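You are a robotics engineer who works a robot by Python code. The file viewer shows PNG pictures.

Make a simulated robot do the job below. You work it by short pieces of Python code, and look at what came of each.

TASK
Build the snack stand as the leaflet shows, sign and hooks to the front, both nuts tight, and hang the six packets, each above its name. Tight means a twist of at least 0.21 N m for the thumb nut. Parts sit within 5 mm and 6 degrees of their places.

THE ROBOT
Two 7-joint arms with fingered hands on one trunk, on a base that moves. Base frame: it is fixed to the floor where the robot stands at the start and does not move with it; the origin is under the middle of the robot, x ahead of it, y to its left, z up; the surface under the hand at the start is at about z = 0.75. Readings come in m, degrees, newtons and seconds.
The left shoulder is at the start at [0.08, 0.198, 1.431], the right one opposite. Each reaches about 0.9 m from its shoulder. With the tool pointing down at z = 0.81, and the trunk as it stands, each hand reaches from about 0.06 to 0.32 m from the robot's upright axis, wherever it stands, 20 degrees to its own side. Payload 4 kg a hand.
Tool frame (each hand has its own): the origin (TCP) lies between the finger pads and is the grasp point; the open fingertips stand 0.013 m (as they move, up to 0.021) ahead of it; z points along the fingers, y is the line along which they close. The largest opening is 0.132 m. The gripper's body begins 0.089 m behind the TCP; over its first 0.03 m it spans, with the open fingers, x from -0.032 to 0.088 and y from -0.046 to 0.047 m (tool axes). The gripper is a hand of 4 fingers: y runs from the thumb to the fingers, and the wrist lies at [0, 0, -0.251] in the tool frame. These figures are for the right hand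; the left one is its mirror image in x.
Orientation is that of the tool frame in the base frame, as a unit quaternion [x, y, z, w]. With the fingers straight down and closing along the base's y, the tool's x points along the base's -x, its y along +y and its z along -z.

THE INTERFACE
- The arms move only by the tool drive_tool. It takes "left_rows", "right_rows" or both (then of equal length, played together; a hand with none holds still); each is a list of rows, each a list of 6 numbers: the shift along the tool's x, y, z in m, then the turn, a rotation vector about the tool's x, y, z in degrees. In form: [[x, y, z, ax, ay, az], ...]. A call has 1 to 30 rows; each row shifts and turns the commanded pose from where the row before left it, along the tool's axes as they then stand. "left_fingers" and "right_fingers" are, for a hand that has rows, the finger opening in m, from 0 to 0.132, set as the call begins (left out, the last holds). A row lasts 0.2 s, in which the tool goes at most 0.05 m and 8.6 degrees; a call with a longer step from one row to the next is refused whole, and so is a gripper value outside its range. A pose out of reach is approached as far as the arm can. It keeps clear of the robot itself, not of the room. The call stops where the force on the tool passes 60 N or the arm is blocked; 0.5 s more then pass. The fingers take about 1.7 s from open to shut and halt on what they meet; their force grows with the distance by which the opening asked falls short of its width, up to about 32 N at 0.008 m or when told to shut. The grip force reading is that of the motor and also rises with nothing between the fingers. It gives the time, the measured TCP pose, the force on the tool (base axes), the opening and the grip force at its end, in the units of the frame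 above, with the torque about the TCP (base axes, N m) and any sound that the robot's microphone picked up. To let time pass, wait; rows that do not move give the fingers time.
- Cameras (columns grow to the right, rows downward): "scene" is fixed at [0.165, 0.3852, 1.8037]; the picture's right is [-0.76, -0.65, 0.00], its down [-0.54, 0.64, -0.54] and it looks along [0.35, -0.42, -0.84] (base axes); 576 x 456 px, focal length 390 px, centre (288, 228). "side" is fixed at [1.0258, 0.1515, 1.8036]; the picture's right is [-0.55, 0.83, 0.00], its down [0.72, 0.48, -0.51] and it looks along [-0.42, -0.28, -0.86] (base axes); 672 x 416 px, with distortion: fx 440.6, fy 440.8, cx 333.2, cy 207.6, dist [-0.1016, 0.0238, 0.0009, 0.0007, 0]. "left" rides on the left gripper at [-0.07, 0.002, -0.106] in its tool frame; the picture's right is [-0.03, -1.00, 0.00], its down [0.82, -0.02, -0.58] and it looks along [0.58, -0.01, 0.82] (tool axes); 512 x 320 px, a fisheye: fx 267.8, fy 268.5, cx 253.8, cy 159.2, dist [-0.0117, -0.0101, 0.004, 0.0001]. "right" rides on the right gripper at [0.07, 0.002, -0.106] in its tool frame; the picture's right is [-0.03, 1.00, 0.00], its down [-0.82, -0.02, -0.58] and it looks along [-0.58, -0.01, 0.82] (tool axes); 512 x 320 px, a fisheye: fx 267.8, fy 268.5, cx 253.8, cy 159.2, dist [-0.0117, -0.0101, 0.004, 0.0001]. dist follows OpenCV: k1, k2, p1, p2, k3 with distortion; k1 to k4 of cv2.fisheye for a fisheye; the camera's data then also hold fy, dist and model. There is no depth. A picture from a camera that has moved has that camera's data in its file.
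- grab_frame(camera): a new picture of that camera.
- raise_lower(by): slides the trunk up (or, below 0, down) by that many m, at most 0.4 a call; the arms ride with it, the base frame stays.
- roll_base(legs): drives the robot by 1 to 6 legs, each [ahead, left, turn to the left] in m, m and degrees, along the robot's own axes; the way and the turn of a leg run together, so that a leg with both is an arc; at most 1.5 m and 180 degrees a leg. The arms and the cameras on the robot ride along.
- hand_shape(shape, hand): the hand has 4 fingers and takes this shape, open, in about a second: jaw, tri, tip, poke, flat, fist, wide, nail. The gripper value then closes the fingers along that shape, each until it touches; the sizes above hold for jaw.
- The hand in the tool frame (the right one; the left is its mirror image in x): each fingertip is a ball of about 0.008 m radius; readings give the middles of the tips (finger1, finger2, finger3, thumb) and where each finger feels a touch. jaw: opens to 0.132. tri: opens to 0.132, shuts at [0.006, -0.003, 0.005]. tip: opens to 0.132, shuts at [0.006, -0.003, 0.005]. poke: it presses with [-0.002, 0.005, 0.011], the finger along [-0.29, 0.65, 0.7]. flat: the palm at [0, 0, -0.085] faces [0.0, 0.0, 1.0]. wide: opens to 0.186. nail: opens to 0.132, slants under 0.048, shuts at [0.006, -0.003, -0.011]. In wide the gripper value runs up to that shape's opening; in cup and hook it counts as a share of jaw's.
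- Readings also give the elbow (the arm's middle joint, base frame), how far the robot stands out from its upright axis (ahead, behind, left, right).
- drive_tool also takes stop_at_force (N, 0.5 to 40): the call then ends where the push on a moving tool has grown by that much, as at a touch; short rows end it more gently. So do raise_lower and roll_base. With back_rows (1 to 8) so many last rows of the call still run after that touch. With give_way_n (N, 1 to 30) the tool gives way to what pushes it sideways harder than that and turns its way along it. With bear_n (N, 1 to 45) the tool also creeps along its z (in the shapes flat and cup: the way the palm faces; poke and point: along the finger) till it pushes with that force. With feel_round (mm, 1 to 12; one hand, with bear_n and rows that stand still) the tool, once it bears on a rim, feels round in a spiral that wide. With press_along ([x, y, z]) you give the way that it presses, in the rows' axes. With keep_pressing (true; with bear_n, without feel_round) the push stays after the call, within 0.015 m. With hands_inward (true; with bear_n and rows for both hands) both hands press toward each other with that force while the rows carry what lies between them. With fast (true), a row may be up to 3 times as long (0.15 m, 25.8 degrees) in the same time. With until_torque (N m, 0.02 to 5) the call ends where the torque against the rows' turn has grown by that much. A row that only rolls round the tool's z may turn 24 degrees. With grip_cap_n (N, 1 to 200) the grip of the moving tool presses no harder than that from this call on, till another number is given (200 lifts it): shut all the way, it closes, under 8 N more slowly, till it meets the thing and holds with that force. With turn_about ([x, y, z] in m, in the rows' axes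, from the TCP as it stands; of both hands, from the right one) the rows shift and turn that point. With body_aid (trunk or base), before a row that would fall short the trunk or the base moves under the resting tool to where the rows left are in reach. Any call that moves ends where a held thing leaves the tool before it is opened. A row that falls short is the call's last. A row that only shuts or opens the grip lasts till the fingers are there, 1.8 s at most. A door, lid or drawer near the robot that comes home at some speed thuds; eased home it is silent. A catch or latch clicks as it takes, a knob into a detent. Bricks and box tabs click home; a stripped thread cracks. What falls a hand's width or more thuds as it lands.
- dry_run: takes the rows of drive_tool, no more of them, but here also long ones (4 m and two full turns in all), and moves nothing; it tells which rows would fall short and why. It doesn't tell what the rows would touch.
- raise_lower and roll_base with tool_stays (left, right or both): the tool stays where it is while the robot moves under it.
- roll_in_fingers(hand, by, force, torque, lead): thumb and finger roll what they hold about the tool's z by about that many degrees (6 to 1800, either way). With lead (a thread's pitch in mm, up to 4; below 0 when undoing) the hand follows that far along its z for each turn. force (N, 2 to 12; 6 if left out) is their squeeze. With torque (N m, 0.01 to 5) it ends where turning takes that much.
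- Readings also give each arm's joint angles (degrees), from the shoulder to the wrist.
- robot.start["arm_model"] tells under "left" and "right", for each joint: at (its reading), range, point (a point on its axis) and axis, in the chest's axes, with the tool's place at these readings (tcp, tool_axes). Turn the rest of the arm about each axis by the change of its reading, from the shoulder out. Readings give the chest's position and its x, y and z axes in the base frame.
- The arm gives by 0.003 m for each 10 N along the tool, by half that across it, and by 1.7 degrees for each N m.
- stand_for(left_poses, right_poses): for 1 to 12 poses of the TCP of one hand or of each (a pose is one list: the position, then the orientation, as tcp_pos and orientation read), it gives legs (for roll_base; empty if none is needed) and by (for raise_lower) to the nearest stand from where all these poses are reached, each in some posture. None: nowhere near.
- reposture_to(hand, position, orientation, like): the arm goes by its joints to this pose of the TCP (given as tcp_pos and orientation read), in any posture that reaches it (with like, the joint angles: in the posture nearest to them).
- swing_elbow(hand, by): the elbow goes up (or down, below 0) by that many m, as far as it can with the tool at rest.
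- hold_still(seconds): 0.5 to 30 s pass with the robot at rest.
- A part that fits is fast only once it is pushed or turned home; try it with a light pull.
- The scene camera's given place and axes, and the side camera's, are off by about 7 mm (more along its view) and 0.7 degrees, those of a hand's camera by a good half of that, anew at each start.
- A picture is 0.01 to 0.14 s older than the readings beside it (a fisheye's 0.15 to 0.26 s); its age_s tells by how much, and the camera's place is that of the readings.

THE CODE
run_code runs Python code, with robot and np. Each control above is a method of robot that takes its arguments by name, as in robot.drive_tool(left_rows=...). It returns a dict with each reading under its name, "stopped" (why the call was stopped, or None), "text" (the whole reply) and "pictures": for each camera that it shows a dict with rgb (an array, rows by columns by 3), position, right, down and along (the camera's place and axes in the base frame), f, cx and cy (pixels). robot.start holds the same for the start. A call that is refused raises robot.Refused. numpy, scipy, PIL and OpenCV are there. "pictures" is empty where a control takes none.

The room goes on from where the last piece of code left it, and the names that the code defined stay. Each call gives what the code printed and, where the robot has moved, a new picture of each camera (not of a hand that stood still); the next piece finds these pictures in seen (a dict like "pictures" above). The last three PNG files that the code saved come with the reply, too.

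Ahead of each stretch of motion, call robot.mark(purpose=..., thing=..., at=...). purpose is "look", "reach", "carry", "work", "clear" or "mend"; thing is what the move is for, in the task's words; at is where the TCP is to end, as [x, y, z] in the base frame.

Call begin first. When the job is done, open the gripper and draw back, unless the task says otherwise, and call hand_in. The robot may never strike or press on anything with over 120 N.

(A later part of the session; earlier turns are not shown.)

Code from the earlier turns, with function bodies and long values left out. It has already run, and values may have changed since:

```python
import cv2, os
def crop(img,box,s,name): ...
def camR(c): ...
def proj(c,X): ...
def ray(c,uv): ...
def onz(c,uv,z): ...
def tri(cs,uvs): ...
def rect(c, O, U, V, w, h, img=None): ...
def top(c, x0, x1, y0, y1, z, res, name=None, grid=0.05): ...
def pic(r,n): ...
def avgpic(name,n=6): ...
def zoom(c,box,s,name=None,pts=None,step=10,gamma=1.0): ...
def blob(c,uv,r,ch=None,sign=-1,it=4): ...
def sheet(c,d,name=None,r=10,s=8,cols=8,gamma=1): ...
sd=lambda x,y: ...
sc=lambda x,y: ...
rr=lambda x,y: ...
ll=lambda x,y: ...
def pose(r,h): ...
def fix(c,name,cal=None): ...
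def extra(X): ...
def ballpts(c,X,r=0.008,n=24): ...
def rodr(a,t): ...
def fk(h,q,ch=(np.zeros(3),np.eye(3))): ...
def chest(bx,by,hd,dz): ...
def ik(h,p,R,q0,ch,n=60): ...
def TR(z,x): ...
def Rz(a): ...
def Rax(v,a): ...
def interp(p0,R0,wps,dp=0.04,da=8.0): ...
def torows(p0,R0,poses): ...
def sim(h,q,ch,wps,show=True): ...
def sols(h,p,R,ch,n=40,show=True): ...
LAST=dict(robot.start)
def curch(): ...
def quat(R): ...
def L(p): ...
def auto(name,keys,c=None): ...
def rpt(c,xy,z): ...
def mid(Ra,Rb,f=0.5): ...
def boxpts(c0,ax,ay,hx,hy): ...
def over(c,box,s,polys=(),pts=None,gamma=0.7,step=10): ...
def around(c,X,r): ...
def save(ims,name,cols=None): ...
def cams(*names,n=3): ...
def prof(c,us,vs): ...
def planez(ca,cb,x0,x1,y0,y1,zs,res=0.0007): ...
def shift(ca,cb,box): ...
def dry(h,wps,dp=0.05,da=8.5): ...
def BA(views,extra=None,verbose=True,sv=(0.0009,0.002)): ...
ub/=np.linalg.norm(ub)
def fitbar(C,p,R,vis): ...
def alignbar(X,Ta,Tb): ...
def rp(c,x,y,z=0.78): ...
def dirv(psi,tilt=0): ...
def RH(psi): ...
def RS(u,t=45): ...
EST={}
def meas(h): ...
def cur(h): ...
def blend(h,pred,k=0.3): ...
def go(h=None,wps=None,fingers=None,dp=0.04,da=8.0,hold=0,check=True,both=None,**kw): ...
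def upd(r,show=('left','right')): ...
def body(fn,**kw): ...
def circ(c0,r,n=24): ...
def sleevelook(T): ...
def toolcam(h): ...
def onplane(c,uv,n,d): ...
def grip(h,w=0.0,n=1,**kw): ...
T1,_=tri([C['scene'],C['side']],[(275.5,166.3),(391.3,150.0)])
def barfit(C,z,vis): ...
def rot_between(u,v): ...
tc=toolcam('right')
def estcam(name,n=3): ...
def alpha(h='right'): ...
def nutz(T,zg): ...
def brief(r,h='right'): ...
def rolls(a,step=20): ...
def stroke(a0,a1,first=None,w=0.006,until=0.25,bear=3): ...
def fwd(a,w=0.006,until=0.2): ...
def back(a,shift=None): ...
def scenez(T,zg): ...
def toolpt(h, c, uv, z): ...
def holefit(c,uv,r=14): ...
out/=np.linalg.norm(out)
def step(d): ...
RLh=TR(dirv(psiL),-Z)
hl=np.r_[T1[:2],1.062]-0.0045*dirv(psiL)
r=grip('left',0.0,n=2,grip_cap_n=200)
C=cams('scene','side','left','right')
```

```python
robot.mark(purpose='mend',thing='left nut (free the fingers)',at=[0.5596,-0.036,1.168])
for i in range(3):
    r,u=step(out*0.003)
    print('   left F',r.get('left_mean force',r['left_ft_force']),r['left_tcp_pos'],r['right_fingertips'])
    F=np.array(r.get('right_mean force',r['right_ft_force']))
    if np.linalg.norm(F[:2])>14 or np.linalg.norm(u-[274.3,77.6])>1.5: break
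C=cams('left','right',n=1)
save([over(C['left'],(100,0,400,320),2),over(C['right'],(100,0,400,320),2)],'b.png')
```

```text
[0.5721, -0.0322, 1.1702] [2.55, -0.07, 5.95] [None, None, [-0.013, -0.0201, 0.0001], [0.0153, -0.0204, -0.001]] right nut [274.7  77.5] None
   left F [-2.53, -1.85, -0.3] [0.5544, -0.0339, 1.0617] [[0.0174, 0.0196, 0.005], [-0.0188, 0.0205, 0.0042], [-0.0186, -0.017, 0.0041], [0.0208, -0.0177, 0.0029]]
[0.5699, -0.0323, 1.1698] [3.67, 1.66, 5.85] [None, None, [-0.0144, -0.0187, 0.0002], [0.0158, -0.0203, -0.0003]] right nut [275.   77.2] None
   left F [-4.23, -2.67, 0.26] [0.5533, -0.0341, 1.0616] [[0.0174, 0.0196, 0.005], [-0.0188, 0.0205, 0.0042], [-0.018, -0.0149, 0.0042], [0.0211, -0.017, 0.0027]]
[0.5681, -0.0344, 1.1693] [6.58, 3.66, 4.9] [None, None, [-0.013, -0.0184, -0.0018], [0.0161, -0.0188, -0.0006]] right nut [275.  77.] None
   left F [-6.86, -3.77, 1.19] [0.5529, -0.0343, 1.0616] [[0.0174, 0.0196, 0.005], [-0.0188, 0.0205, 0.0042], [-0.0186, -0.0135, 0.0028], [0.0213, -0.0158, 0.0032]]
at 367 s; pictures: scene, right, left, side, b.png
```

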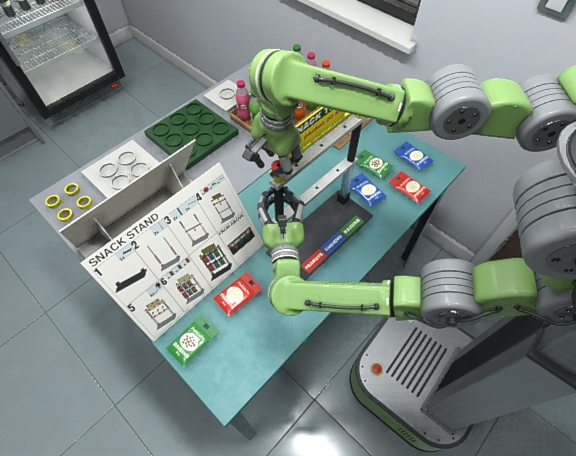

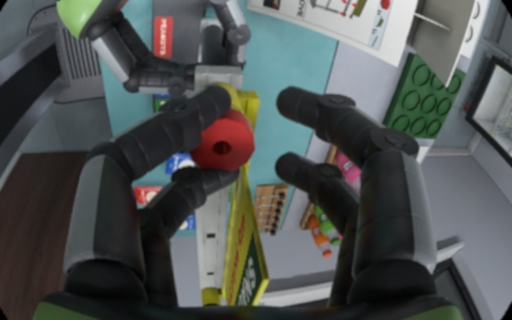

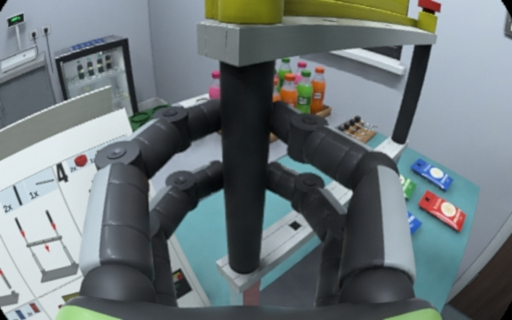

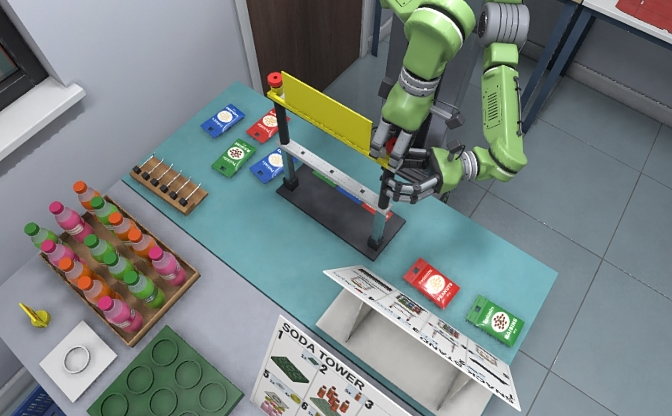

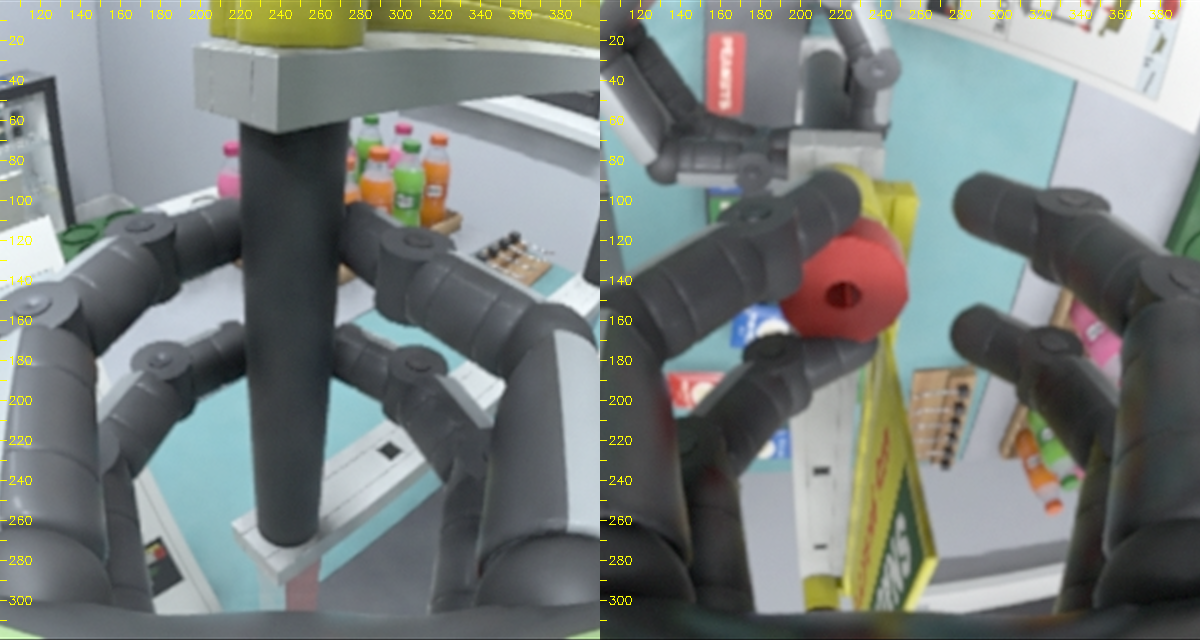

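```python
def step2(dr,dl):
    p,R=cur('right'); pl,Rl=cur('left')
    r=robot.drive_tool(right_rows=[[*map(float,R.T@dr),0,0,0],[0.]*6,[0.]*6],left_rows=[[*map(float,Rl.T@dl),0,0,0],[0.]*6,[0.]*6])
    EST['right']=(p+dr,R); EST['left']=(pl+dl,Rl)
    for k,v in r.items():
        if k!='pictures': LAST[k]=v
    c=cams('side',n=1)['side']; u=blob(c,(274.5,77.5),3.2,0)
    print('R',r['right_tcp_pos'],r.get('right_mean force'),'L',r['left_tcp_pos'],r.get('left_mean force'),'nut',np.round(u,1),r['stopped'])
    print('    ',r.get('right_touch'),r['right_fingertips'][2:]); return r,u
dl_sum=np.zeros(3)
for i in range(3):
    r,u=step2(out*0.002,-out*0.002); dl_sum+=-out*0.002
    F=np.array(r.get('right_mean force',r['right_ft_force']))
    if np.linalg.norm(F[:2])<3 or np.linalg.norm(F[:2])>18 or np.linalg.norm(u-[274.3,77.6])>1.6: break
C=cams('left','right',n=1)
save([over(C['left'],(100,0,400,320),2),over(C['right'],(100,0,400,320),2)],'b.png')
```

```text
R [0.5652, -0.0344, 1.1689] [9.64, 4.97, 4.19] L [0.5532, -0.0344, 1.0616] [-10.11, -5.08, 2.36] nut [274.9  76.9] None
     [None, None, [-0.0126, -0.0147, -0.0009], [0.0161, -0.0175, -0.0012]] [[-0.0185, -0.0122, 0.0031], [0.0212, -0.0139, 0.0028]]
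R [0.5649, -0.0355, 1.1687] [12.51, 4.05, 3.09] L [0.5555, -0.0331, 1.0607] [-14.62, -5.5, 1.99] nut [274.9  77. ] None
     [None, None, [-0.0132, -0.0147, -0.0011], [0.0159, -0.0163, -0.0016]] [[-0.0179, -0.0107, 0.0032], [0.0205, -0.0128, 0.002]]
R [0.5627, -0.0351, 1.1677] [16.15, 3.74, 1.62] L [0.5567, -0.0333, 1.0609] [-19.91, -4.8, 2.16] nut [274.9  76.9] None
     [None, None, [-0.0131, -0.0136, -0.001], [0.0164, -0.0141, -0.0011]] [[-0.0175, -0.0097, 0.002], [0.0202, -0.0123, 0.0023]]
at 369 s; pictures: scene, right, left, side, b.png
```

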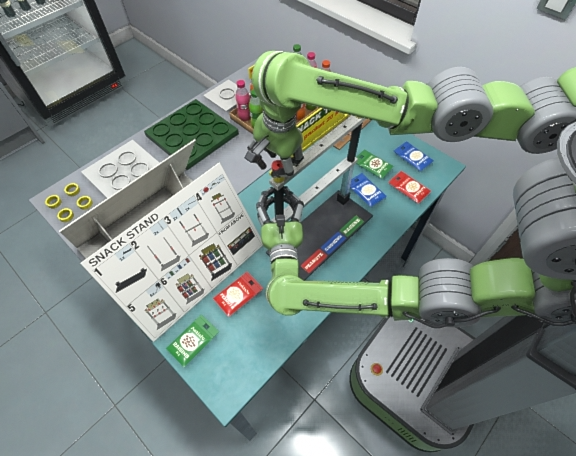

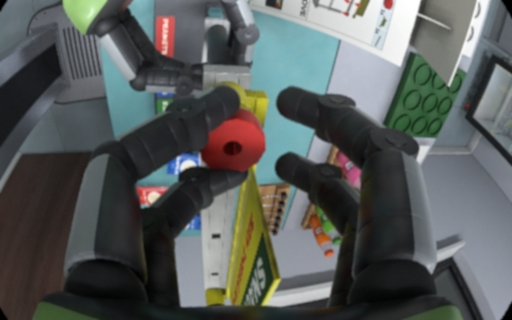

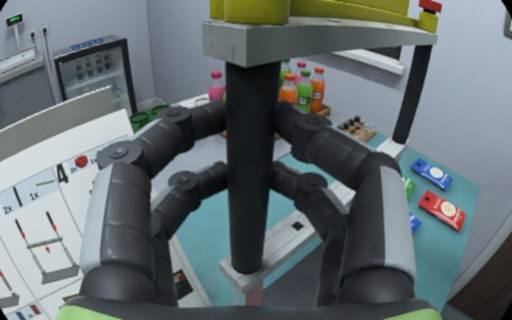

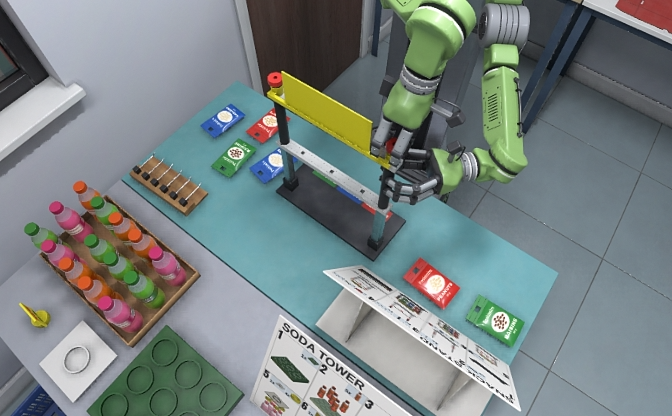

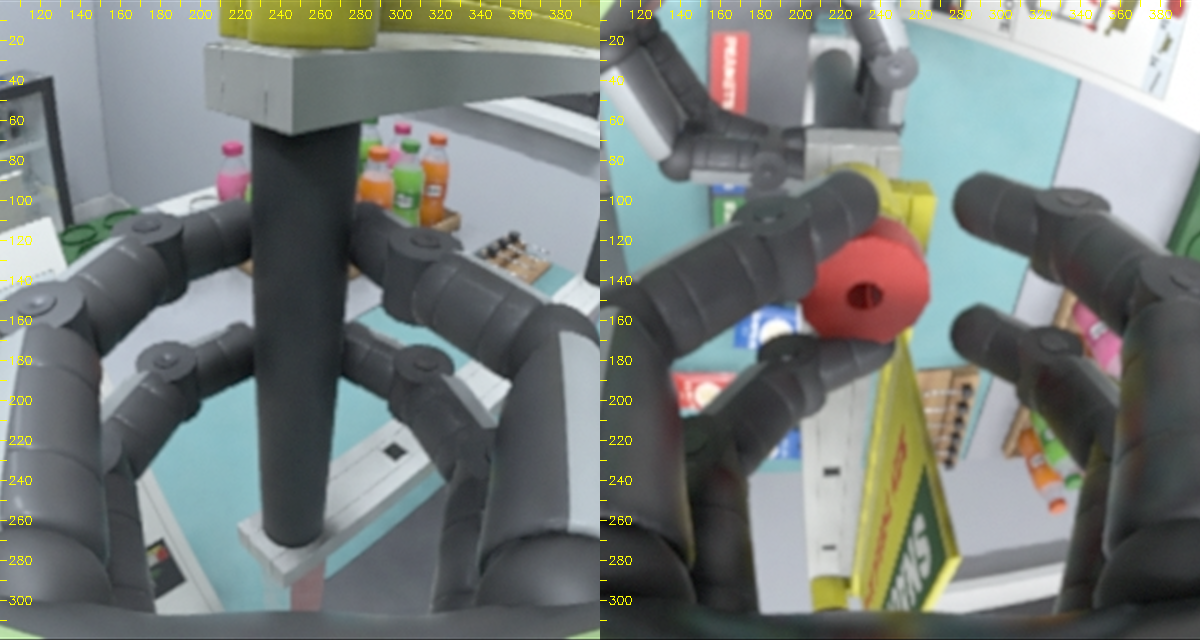

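```python
for i in range(3):
    r,u=step2(out*0.0025,-out*0.001); dl_sum+=-out*0.001
    F=np.array(r.get('right_mean force',r['right_ft_force']))
    if np.linalg.norm(F[:2])<10 or np.linalg.norm(F[:2])>26 or np.linalg.norm(u-[274.3,77.6])>1.6: break
C=cams('left','right',n=1)
save([over(C['left'],(100,0,400,320),2),over(C['right'],(100,0,400,320),2)],'b.png')
```

```text
R [0.5549, -0.036, 1.1659] [5.17, 1.32, 0.51] L [0.5625, -0.0325, 1.0617] [-8.27, -3.09, -0.79] nut [273.9  78.1] stopped in row 3 (right hand): the held thing left the tool; the commanded pose is now the measured one
     None [[-0.0183, -0.0211, 0.0049], [0.0184, -0.0216, 0.005]]
at 370 s; pictures: scene, right, left, side, b.png
```

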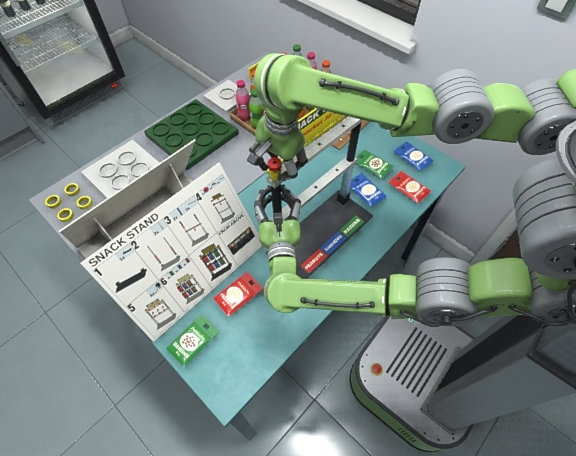

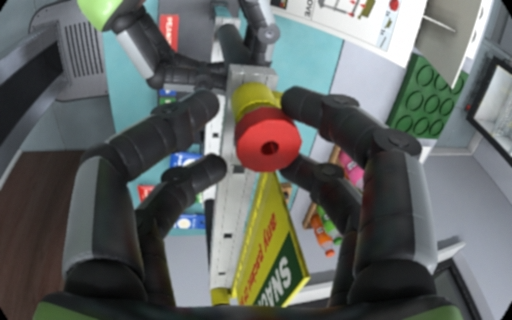

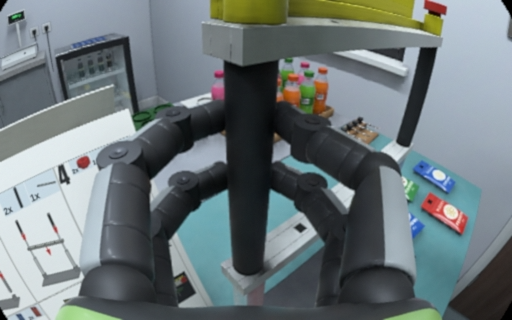

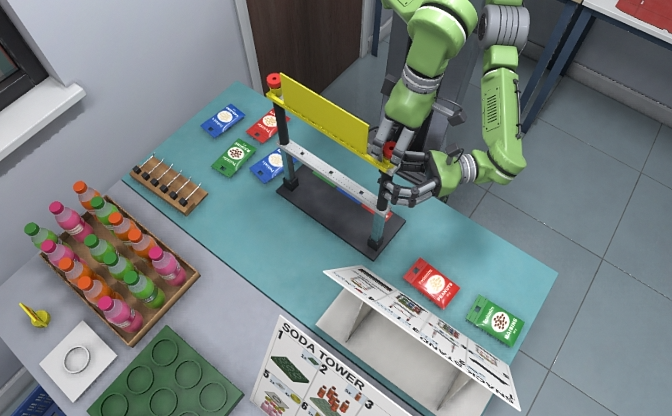

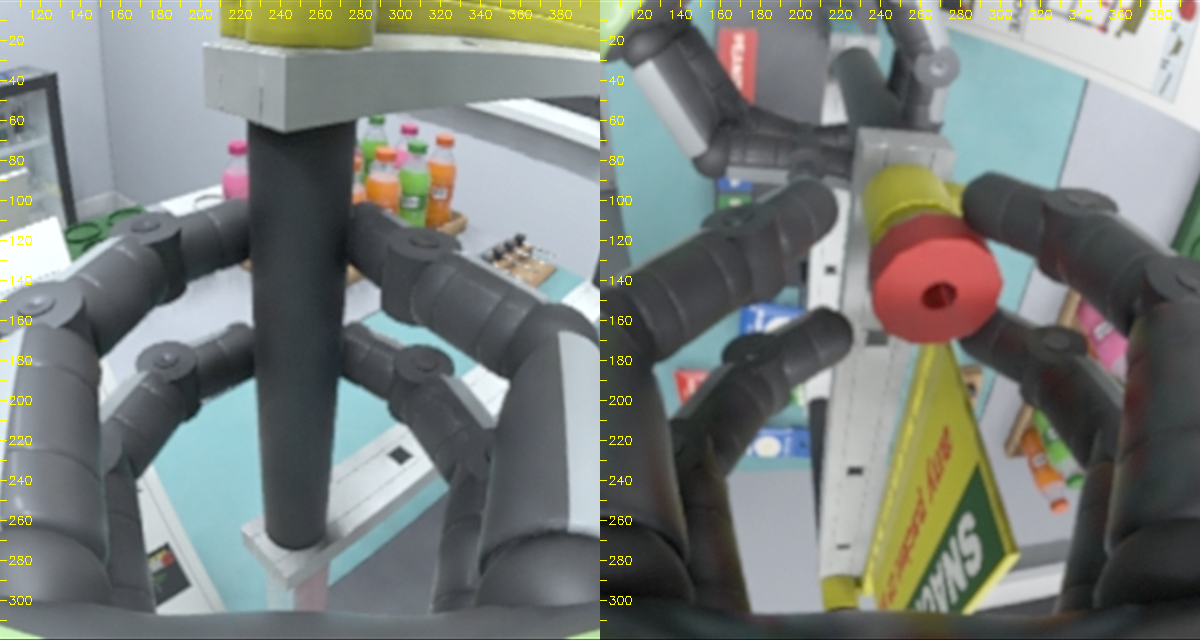

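```python
EST.clear()
def Rn(a):
    c,s=np.cos(np.radians(-a)),np.sin(np.radians(-a)); x=np.array([c*ub[0]-s*ub[1],s*ub[0]+c*ub[1],0]); z=np.array([0,0,-1.]); return np.c_[x,np.cross(z,x),z]
print(alpha(),meas('left'))
pl0=np.array([0.5572,-0.0345,1.0613])
r=go(both={'left':([(pl0,RLh)],None),'right':([(np.array([0.5596,-0.036,1.168]),Rn(-9))],None)},dp=0.0015,da=3,hold=2)
C=cams('scene','side','left','right')
print(blob(C['side'],(274.5,77.5),3.2,0), scenez(np.array(T1),1.169))
save([over(C['left'],(100,0,400,320),2),over(C['right'],(100,0,400,320),2)],'b.png')
```

```text
-9.451041136970414 (array([ 0.5625, -0.0325,  1.0617]), array([[-4.23994425e-03,  7.08975465e-01,  7.05220400e-01],
       [-2.83129501e-03,  7.05215401e-01, -7.08987462e-01],
       [-9.99987003e-01, -5.00275431e-03, -9.82755294e-04]]))
t=371.8 stopped=None base [0.0039, -0.2241, -0.0] chest z 1.4223
  left [0.5593, -0.0344, 1.062] F [-0.08, 0.14, 0.14] T [0.0, -0.02, 0.01] w 0.0186 g 32.4 q [29.3, -29.5, 72.5, 31.8, 120.6, -89.4, 10.5]
  right [0.5622, -0.0344, 1.1683] F [-0.02, 0.13, 0.11] T [-0.01, 0.03, 0.0] w 0.0289 g 0.0 q [-38.6, 58.4, 33.0, 14.1, 49.2, -133.2, 83.8]
  * left_touch [[-0.0187, 0.0116, 0.0035], [0.0176, 0.0113, 0.0042], [0.0183, -0.011, 0.0034], [-0.0176, -0.0115, 0.0045]]
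  miss mm [2.1 0.1 0.7] deg [ 0.    0.   -0.08]
  miss mm [2.6 1.6 0.3] deg [ 0.08 -0.08  0.13]
[274.16735995  77.56268858] (1.1672, 0.7)
at 372 s; pictures: scene, right, left, side, b.png
```

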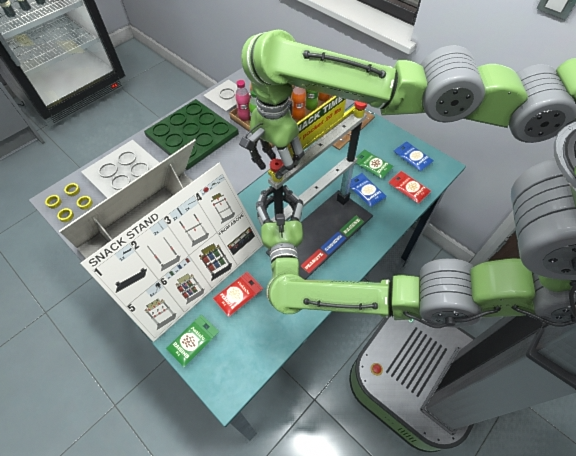

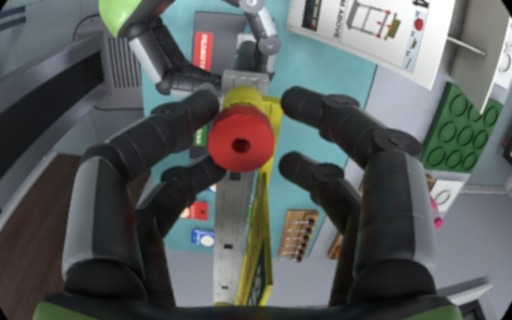

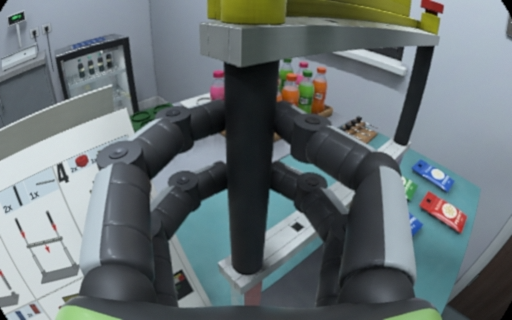

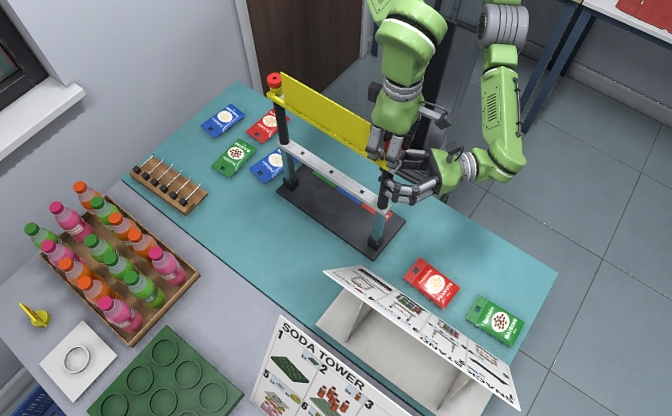

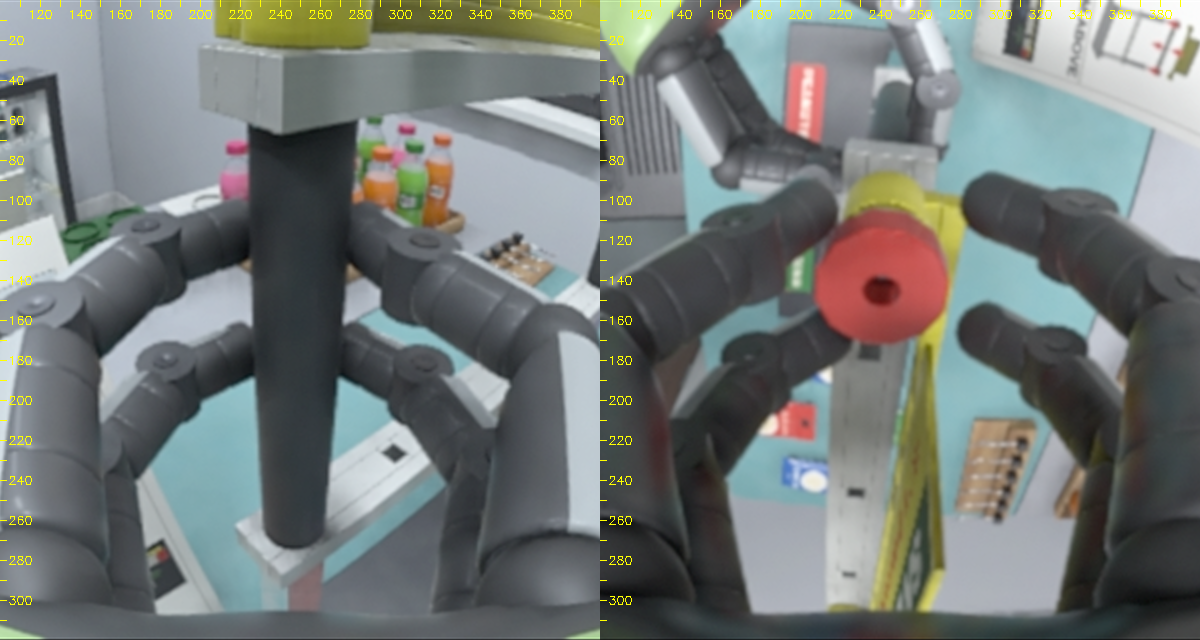

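```python
print(tc.keys() if isinstance(tc,dict) else tc)
def nutoff(z=0.0):
    c=cams('right',n=2)['right']; im=c['rgb'].astype(int)
    m=((im[...,0]>150)&(im[...,0]-im[...,1]>90)&(im[...,0]-im[...,2]>85)).astype(np.uint8); m[:100]=0; m[190:]=0; m[:,:190]=0; m[:,310:]=0
    n,lab,st,cen=cv2.connectedComponentsWithStats(m); k=1+st[1:,4].argmax(); x,y,w,h,_=st[k]
    mm=(lab==k).astype(np.uint8); cs,_=cv2.findContours(mm,cv2.RETR_EXTERNAL,cv2.CHAIN_APPROX_NONE); full=np.zeros_like(mm); cv2.drawContours(full,cs,-1,1,-1)
    hole=(full>0)&(mm==0); yy,xx=np.nonzero(hole); uv=np.array([xx.mean(),yy.mean()]) if len(xx)>20 else np.array([x+w/2,y+h/2])
    return uv,(w,h),onplane(tc,[uv],[0,0,1],z)[0],c
uv,wh,P,c=nutoff(); print(uv,wh,P)
for z in (-0.003,0,0.003): 
    a=onplane(tc,[[uv[0]-wh[0]/2,uv[1]],[uv[0]+wh[0]/2,uv[1]]],[0,0,1],z); print(z,onplane(tc,[uv],[0,0,1],z),np.linalg.norm(a[0]-a[1]))
```

```text
dict_keys(['position', 'right', 'down', 'along', 'f', 'cx', 'cy', 'fy', 'dist', 'model', 'age_s', 'rgb'])
[241.5 139. ] (np.int32(65), np.int32(50)) [ 3.13902480e-03 -3.72674508e-03  1.38777878e-17]
-0.003 [[ 0.0049526  -0.00351951 -0.003     ]] 0.02989481895094217
0 [[ 3.13902480e-03 -3.72674508e-03  1.38777878e-17]] 0.03075146682098733
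0.003 [[ 0.00132545 -0.00393398  0.003     ]] 0.03160811469103249
at 372 s; pictures: none, as the robot has not moved
```

```python
print(onplane(tc,[[240.5,145]],[0,0,1],0))
robot.mark(purpose='work',thing='left thumb nut',at=[0.5596,-0.036,1.167])
r=back(54,[0.0005,-0.004,0.0005]); EST.pop('right',None); brief(r)
c=cams('right',n=2)['right']; i1=over(c,(170,70,330,210),4,pts=None)
r=fwd(76,w=0.008); print(r.get('right_touch'),r['left_ft_force'])
c=cams('right',n=2)['right']; i2=over(c,(170,70,330,210),4,pts=None)
print(scenez(np.array(T1),1.168))
save([i1,i2],'b.png')
```

```text
[[-0.00018269 -0.00437796  0.        ]]
t=373.3 a=-63 [0.5584, -0.035, 1.168] F [0.1, 0.6, 0.0] T [-0.01, -0.04, -0.01] w 0.0258 g 0.2  []
t=375.4 a=13 [0.5568, -0.0369, 1.1673] F [-0.4, 0.1, -1.0] T [0.02, 0.02, 0.02] w 0.0066 g 1.4  []
[[0.0143, 0.0048, 0.0041], [-0.0132, 0.0072, 0.004], [-0.0145, -0.0068, 0.0043], [0.0141, -0.0061, 0.0034]] [-1.0, 1.2, 0.4]
(1.1638, 6.2)
at 375 s; pictures: scene, right, left, side, b.png
```

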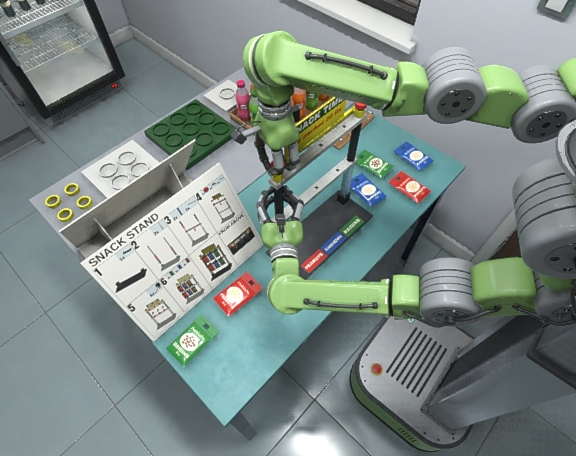

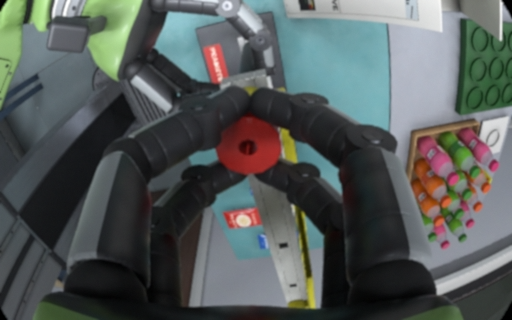

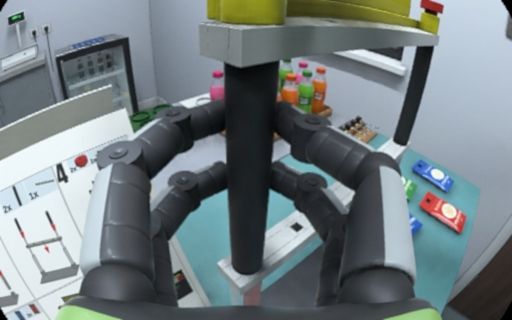

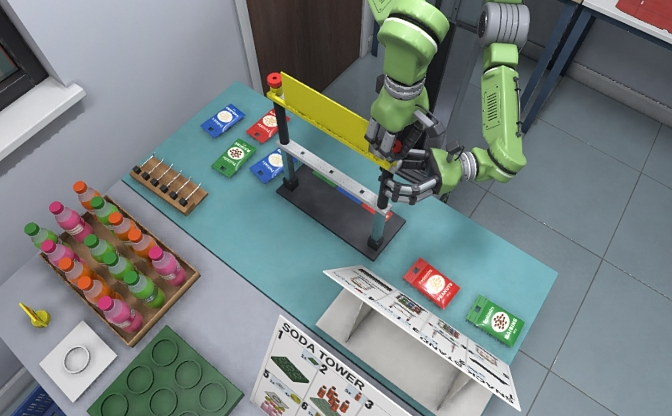

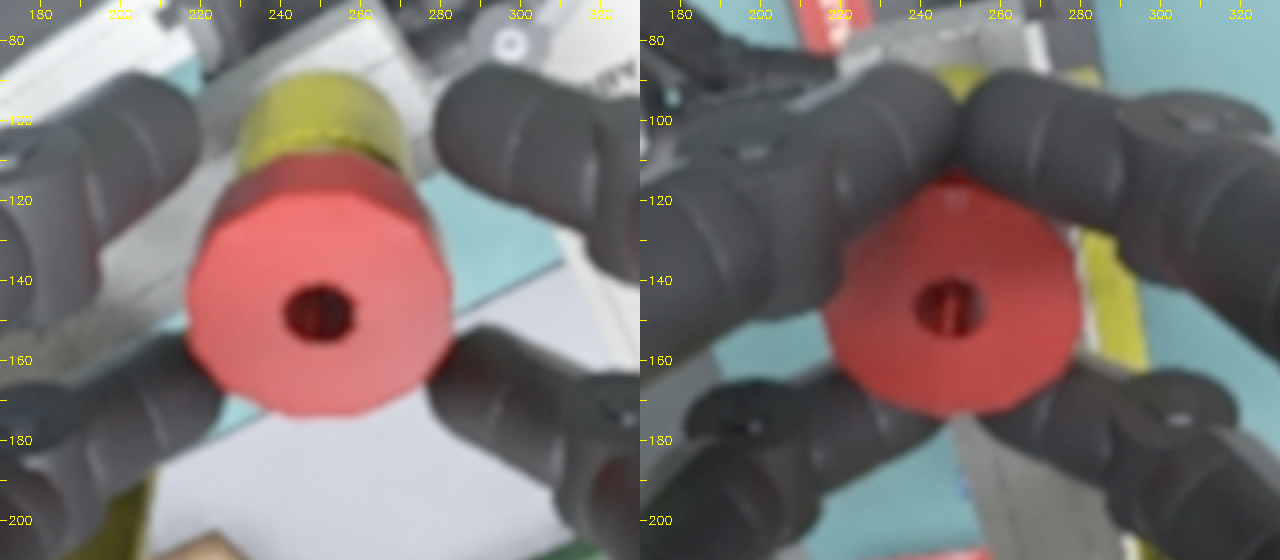

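```python
ims=[]
for i in range(6):
    r=back(76,[0,0,0.0003])
    if r['stopped']: break
    if i%2==1: print('   nut z',scenez(np.array(T1),1.167))
    if i in(1,5): ims.append(over(cams('right',n=1)['right'],(170,70,330,210),4))
    r=fwd(76,w=0.008)
    if r['stopped'] or np.linalg.norm(r['right_ft_force'])>5 or abs(r['right_ft_torque'][2])>0.1: break
save(ims,'b.png')
```

```text
t=379.9 a=13 [0.5571, -0.0362, 1.1676] F [-0.1, 0.1, -0.2] T [0.0, 0.01, 0.02] w 0.006 g 2.2  []
   nut z (1.1658, 1.3)
t=384.6 a=13 [0.5569, -0.0349, 1.1676] F [0.0, -0.1, 0.5] T [-0.05, -0.02, 0.02] w 0.0086 g 3.8  []
t=389.8 a=13 [0.5569, -0.0345, 1.1679] F [-0.4, -2.1, 0.4] T [-0.04, 0.0, 0.0] w 0.0077 g 0.9  []
   nut z (1.1655, 1.2)
t=394.4 a=13 [0.5588, -0.0358, 1.1658] F [-0.5, -1.9, -0.4] T [0.01, -0.01, 0.03] w 0.0083 g 4.8  []
t=399.2 a=13 [0.5577, -0.0353, 1.1652] F [0.1, 0.2, -0.9] T [0.0, 0.03, 0.01] w 0.0101 g 4.7  []
   nut z (1.1654, 1.1)
t=403.6 a=13 [0.559, -0.035, 1.1668] F [0.3, -1.6, 0.7] T [-0.01, -0.01, 0.02] w 0.0077 g 1.2  []
at 404 s; pictures: scene, left, side, b.png
```

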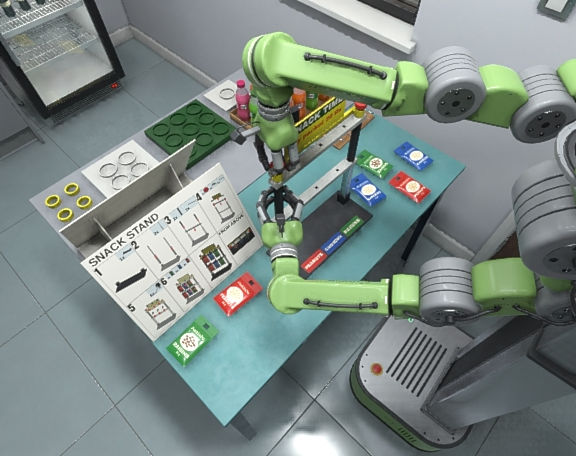

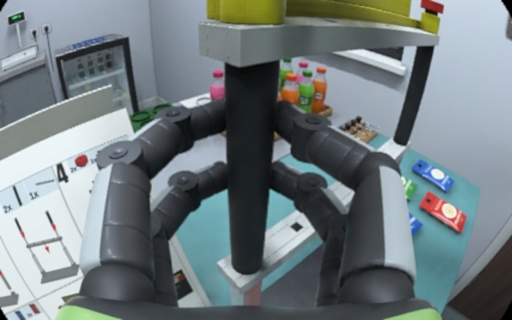

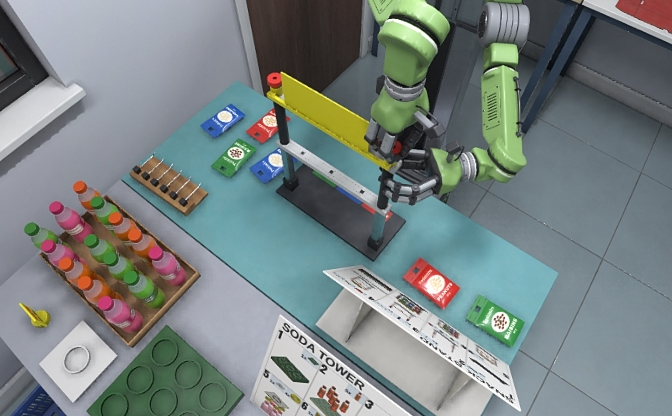

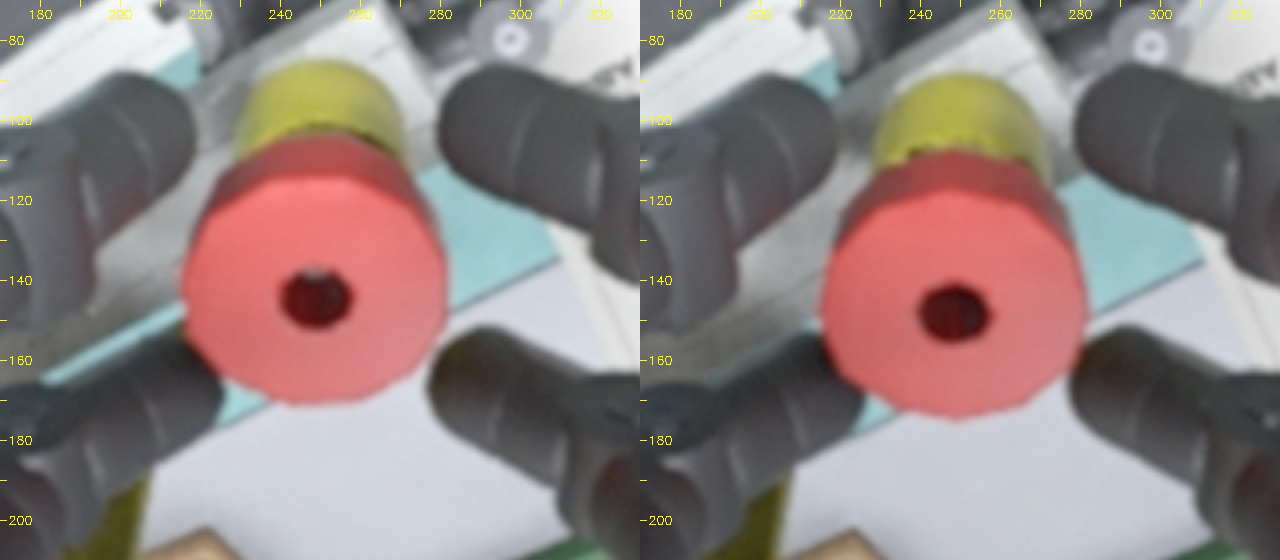

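```python
def crop(im): return cv2.resize(im[20:460,150:490],None,fx=1.5,fy=1.5,interpolation=cv2.INTER_CUBIC)
save([crop(i1),crop(ims[0]),crop(ims[1])],'a.png')
for im in (i1,ims[0],ims[1]):
    f=im.astype(float); 
    yel=(f[...,1]-f[...,2]); red=(f[...,0]-f[...,1])
    col=slice(300,330)
    py=yel[:,col].mean(1); pr=red[:,col].mean(1)
    y0=np.argmax(py[30:]>45)+30; y1=np.argmax(pr[30:]>40)+30; y3=len(pr)-np.argmax(pr[::-1]>50)
    dark=(f[...,0]<130)&(np.hypot(*np.meshgrid(np.arange(f.shape[1])-315,np.arange(f.shape[0])-305))<65); yy,xx=np.nonzero(dark)
    print('ring bottom %.1f nut bottom %.1f hole %.1f,%.1f far edge %.1f'%(70+y0/4,70+y1/4,170+xx.mean()/4,70+yy.mean()/4,70+y3/4))
# sensitivity
print(proj(tc,[[0.011,0,0.044],[0.015,0,0.018],[0.015,0,0.019],[0,0,0],[0,0,0.001],[-0.015,0,0],[-0.015,0,0.001]]))
C=cams('scene','side',n=4)
save([zoom(C['scene'],around(C['scene'],[0.56,-0.036,1.15],25),10,gamma=0.7),zoom(C['side'],around(C['side'],[0.56,-0.036,1.15],25),10,gamma=0.7),zoom(C['scene'],around(C['scene'],[0.535,-0.325,1.15],25),10,gamma=0.7)],'b.png')
```

```text
ring bottom 88.2 nut bottom 108.0 hole 250.0,148.5 far edge 174.5
ring bottom 85.8 nut bottom 104.0 hole 249.1,144.9 far edge 171.0
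ring bottom 88.8 nut bottom 107.5 hole 248.5,148.4 far edge 174.8
[[249.94082943  89.73073777]
 [249.06678387 100.4299828 ]
 [249.09567151  99.66848921]
 [249.65578055 144.45013766]
 [249.68073195 143.32996293]
 [250.71612175 169.45246514]
 [250.73220679 168.25290015]]
at 404 s; pictures: a.png, b.png
```

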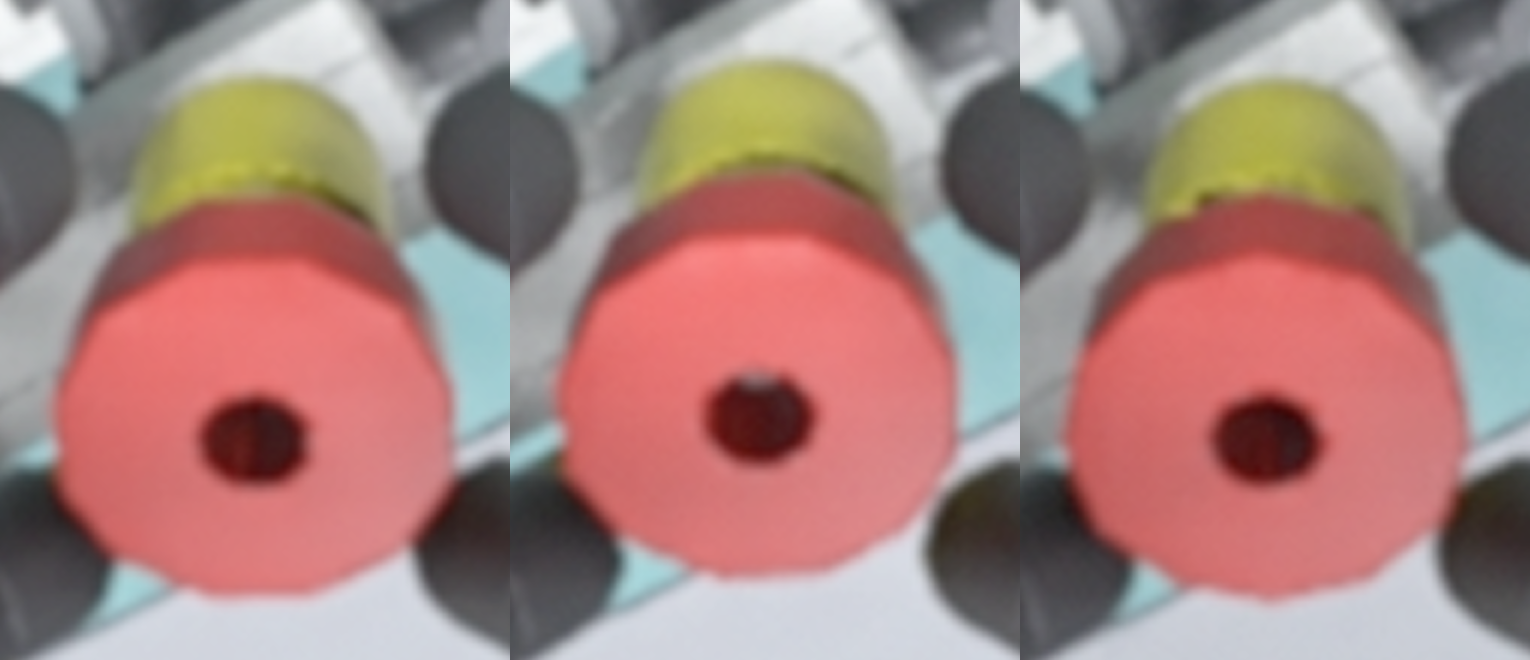

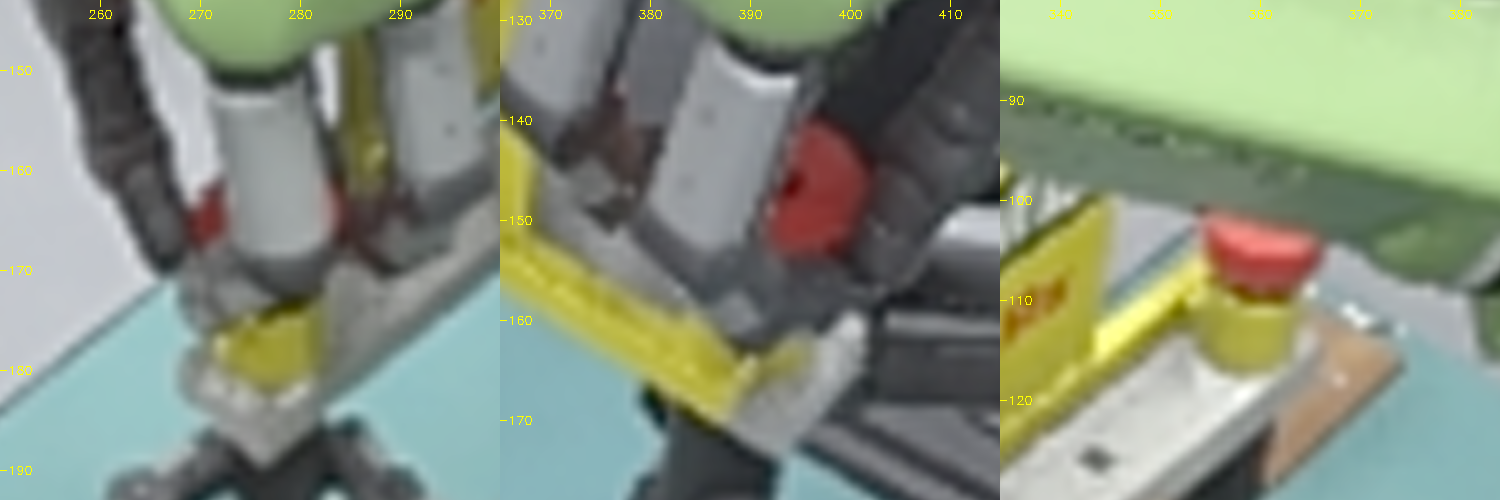

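```python
def gap():
    c=cams('right',n=3)['right']; im=zoom(c,(170,70,330,210),4,gamma=0.7,step=1000); f=im.astype(float)
    yel=(f[...,1]-f[...,2]); red=(f[...,0]-f[...,1]); col=slice(300,330)
    py=yel[:,col].mean(1); pr=red[:,col].mean(1)
    y0=np.argmax(py[30:]>45)+30; y1=np.argmax(pr[30:]>40)+30; y3=len(pr)-np.argmax(pr[::-1]>50)
    dark=(f[...,0]<130)&(np.hypot(*np.meshgrid(np.arange(f.shape[1])-315,np.arange(f.shape[0])-300))<65); yy,xx=np.nonzero(dark)
    print('   ring %.1f nutbot %.1f hole %.1f,%.1f far %.1f | d %.1f %.1f %.1f'%(70+y0/4,70+y1/4,170+xx.mean()/4,70+yy.mean()/4,70+y3/4,(y1-y0)/4,(yy.mean()-y0)/4,(y3-y0)/4),scenez(np.array(T1),1.166)); return im
ims2=[]
for i in range(5):
    r=back(76,[0,0,0.0003])
    if r['stopped']: break
    ims2.append(gap())
    r=fwd(76,w=0.0075)
    if r['stopped'] or np.linalg.norm(r['right_ft_force'])>5 or abs(r['right_ft_torque'][2])>0.08: break
save([crop(ims2[0]),crop(ims2[len(ims2)//2]),crop(ims2[-1])],'b.png')
```

```text
ring 88.2 nutbot 106.8 hole 249.1,147.3 far 173.2 | d 18.5 59.1 85.0 (1.1652, 1.0)
t=408.2 a=13 [0.5583, -0.0345, 1.1648] F [-1.4, -2.2, -0.8] T [-0.01, -0.02, 0.01] w 0.0083 g 3.8  []
   ring 89.2 nutbot 108.0 hole 247.3,149.2 far 175.2 | d 18.8 59.9 86.0 (1.165, 1.0)
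t=414.4 a=13 [0.5575, -0.0355, 1.1631] F [0.2, -1.2, 0.4] T [0.01, 0.0, 0.01] w 0.0104 g 7.7  []
   ring 89.2 nutbot 107.8 hole 250.2,148.5 far 174.8 | d 18.5 59.2 85.5 (1.1647, 1.1)
t=418.9 a=13 [0.5578, -0.0352, 1.1666] F [-0.8, -3.3, 0.4] T [-0.03, 0.0, 0.03] w 0.0063 g 1.7  []
   ring 89.2 nutbot 107.2 hole 249.5,148.1 far 174.0 | d 18.0 58.8 84.8 (1.1645, 1.1)
t=423.9 a=13 [0.5577, -0.0355, 1.163] F [-1.1, -2.1, 0.0] T [0.03, -0.03, 0.06] w 0.0098 g 10.1  []
   ring 87.8 nutbot 105.2 hole 248.3,146.2 far 171.8 | d 17.5 58.4 84.0 (1.1643, 0.8)
t=429.0 a=13 [0.5583, -0.0349, 1.1651] F [-1.3, -0.1, 0.5] T [0.04, -0.01, 0.06] w 0.0062 g 1.8  []
at 429 s; pictures: scene, left, side, b.png
```

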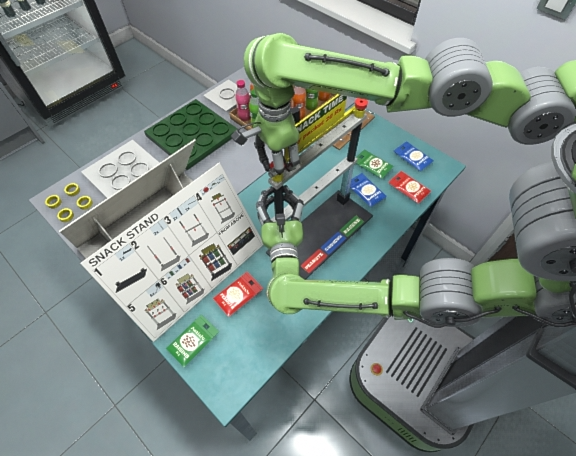

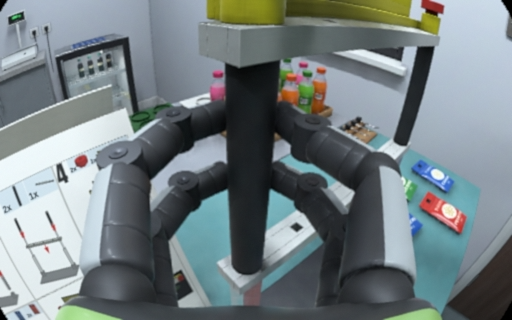

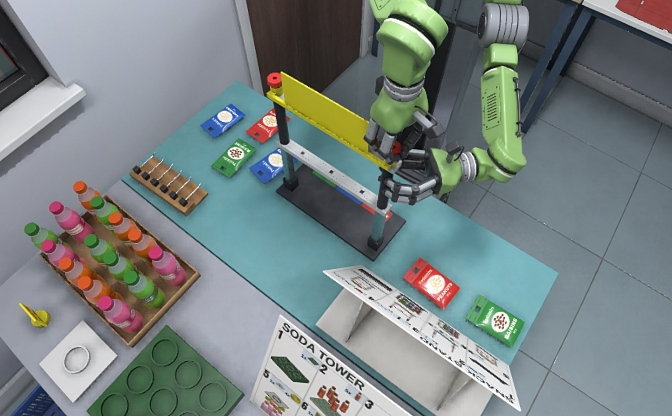

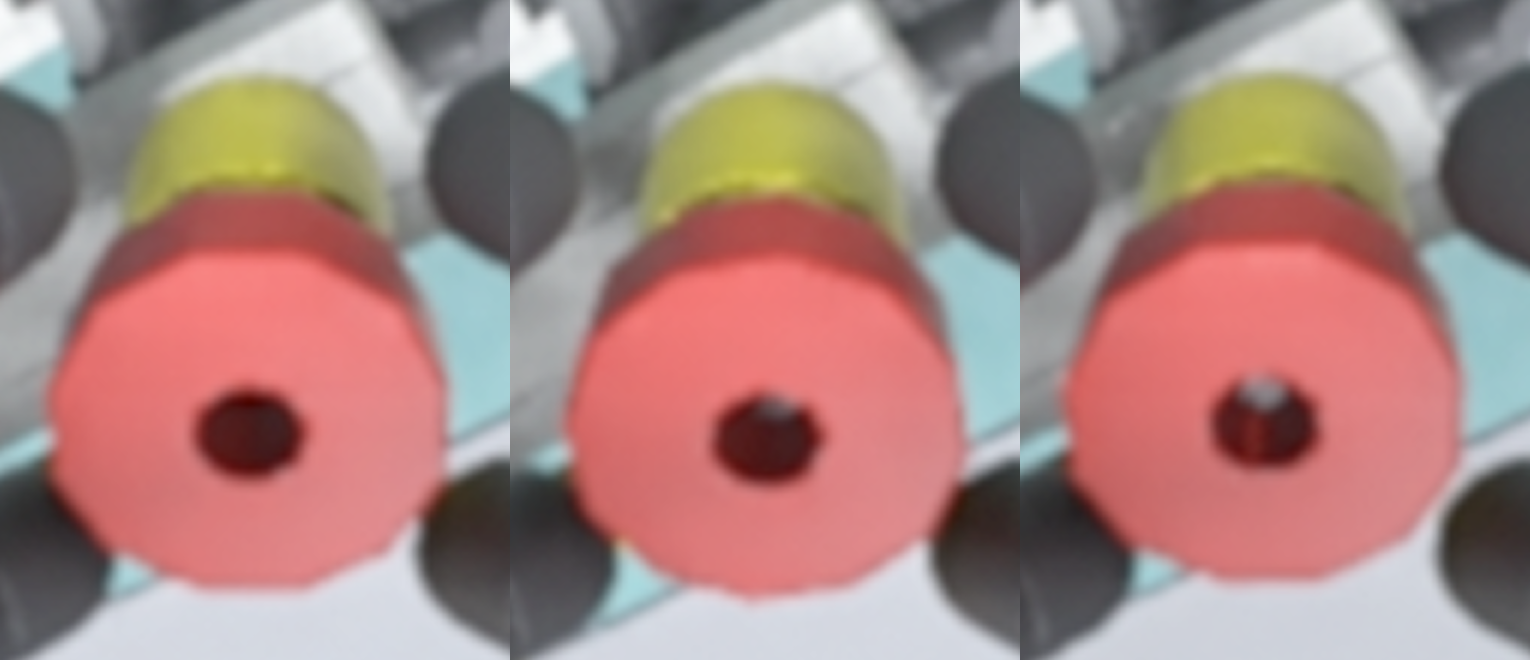

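```python
for i in range(5):
    r=back(76,[0,0,0.0001])
    if r['stopped']: break
    ims2.append(gap())
    r=fwd(76,w=0.007)
    if r['stopped'] or np.linalg.norm(r['right_ft_force'])>5 or abs(r['right_ft_torque'][2])>0.11: break
save([crop(ims2[-3]),crop(ims2[-2]),crop(ims2[-1])],'b.png')
```

```text
ring 88.2 nutbot 105.5 hole 247.3,146.8 far 172.5 | d 17.2 58.6 84.2 (1.164, 1.2)
t=433.5 a=13 [0.5589, -0.0362, 1.1641] F [-1.5, -3.5, -0.4] T [-0.02, 0.01, 0.02] w 0.0075 g 1.8  []
   ring 88.5 nutbot 106.2 hole 249.5,147.7 far 172.8 | d 17.8 59.2 84.2 (1.1635, 1.1)
t=438.2 a=13 [0.5574, -0.0361, 1.1642] F [-0.4, 0.9, -0.4] T [0.02, -0.02, 0.04] w 0.0063 g 1.3  []
   ring 88.8 nutbot 106.0 hole 249.7,148.0 far 173.2 | d 17.2 59.3 84.5 (1.1634, 1.1)
t=442.5 a=13 [0.5592, -0.036, 1.1625] F [-1.9, -1.4, 0.3] T [0.01, -0.02, 0.02] w 0.0104 g 13.9  []
   ring 87.2 nutbot 104.2 hole 249.9,146.0 far 171.0 | d 17.0 58.8 83.8 (1.1626, 1.1)
t=447.7 a=13 [0.56, -0.0359, 1.1642] F [0.0, -0.6, -1.5] T [-0.01, 0.02, 0.03] w 0.0066 g 1.1  []
   ring 90.0 nutbot 106.8 hole 250.2,148.2 far 172.8 | d 16.8 58.2 82.8 (1.1625, 1.1)
t=452.1 a=13 [0.5559, -0.0346, 1.1657] F [0.1, 1.8, 1.1] T [0.03, -0.04, 0.03] w 0.0057 g 0.0  []
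at 452 s; pictures: scene, left, side, b.png
```

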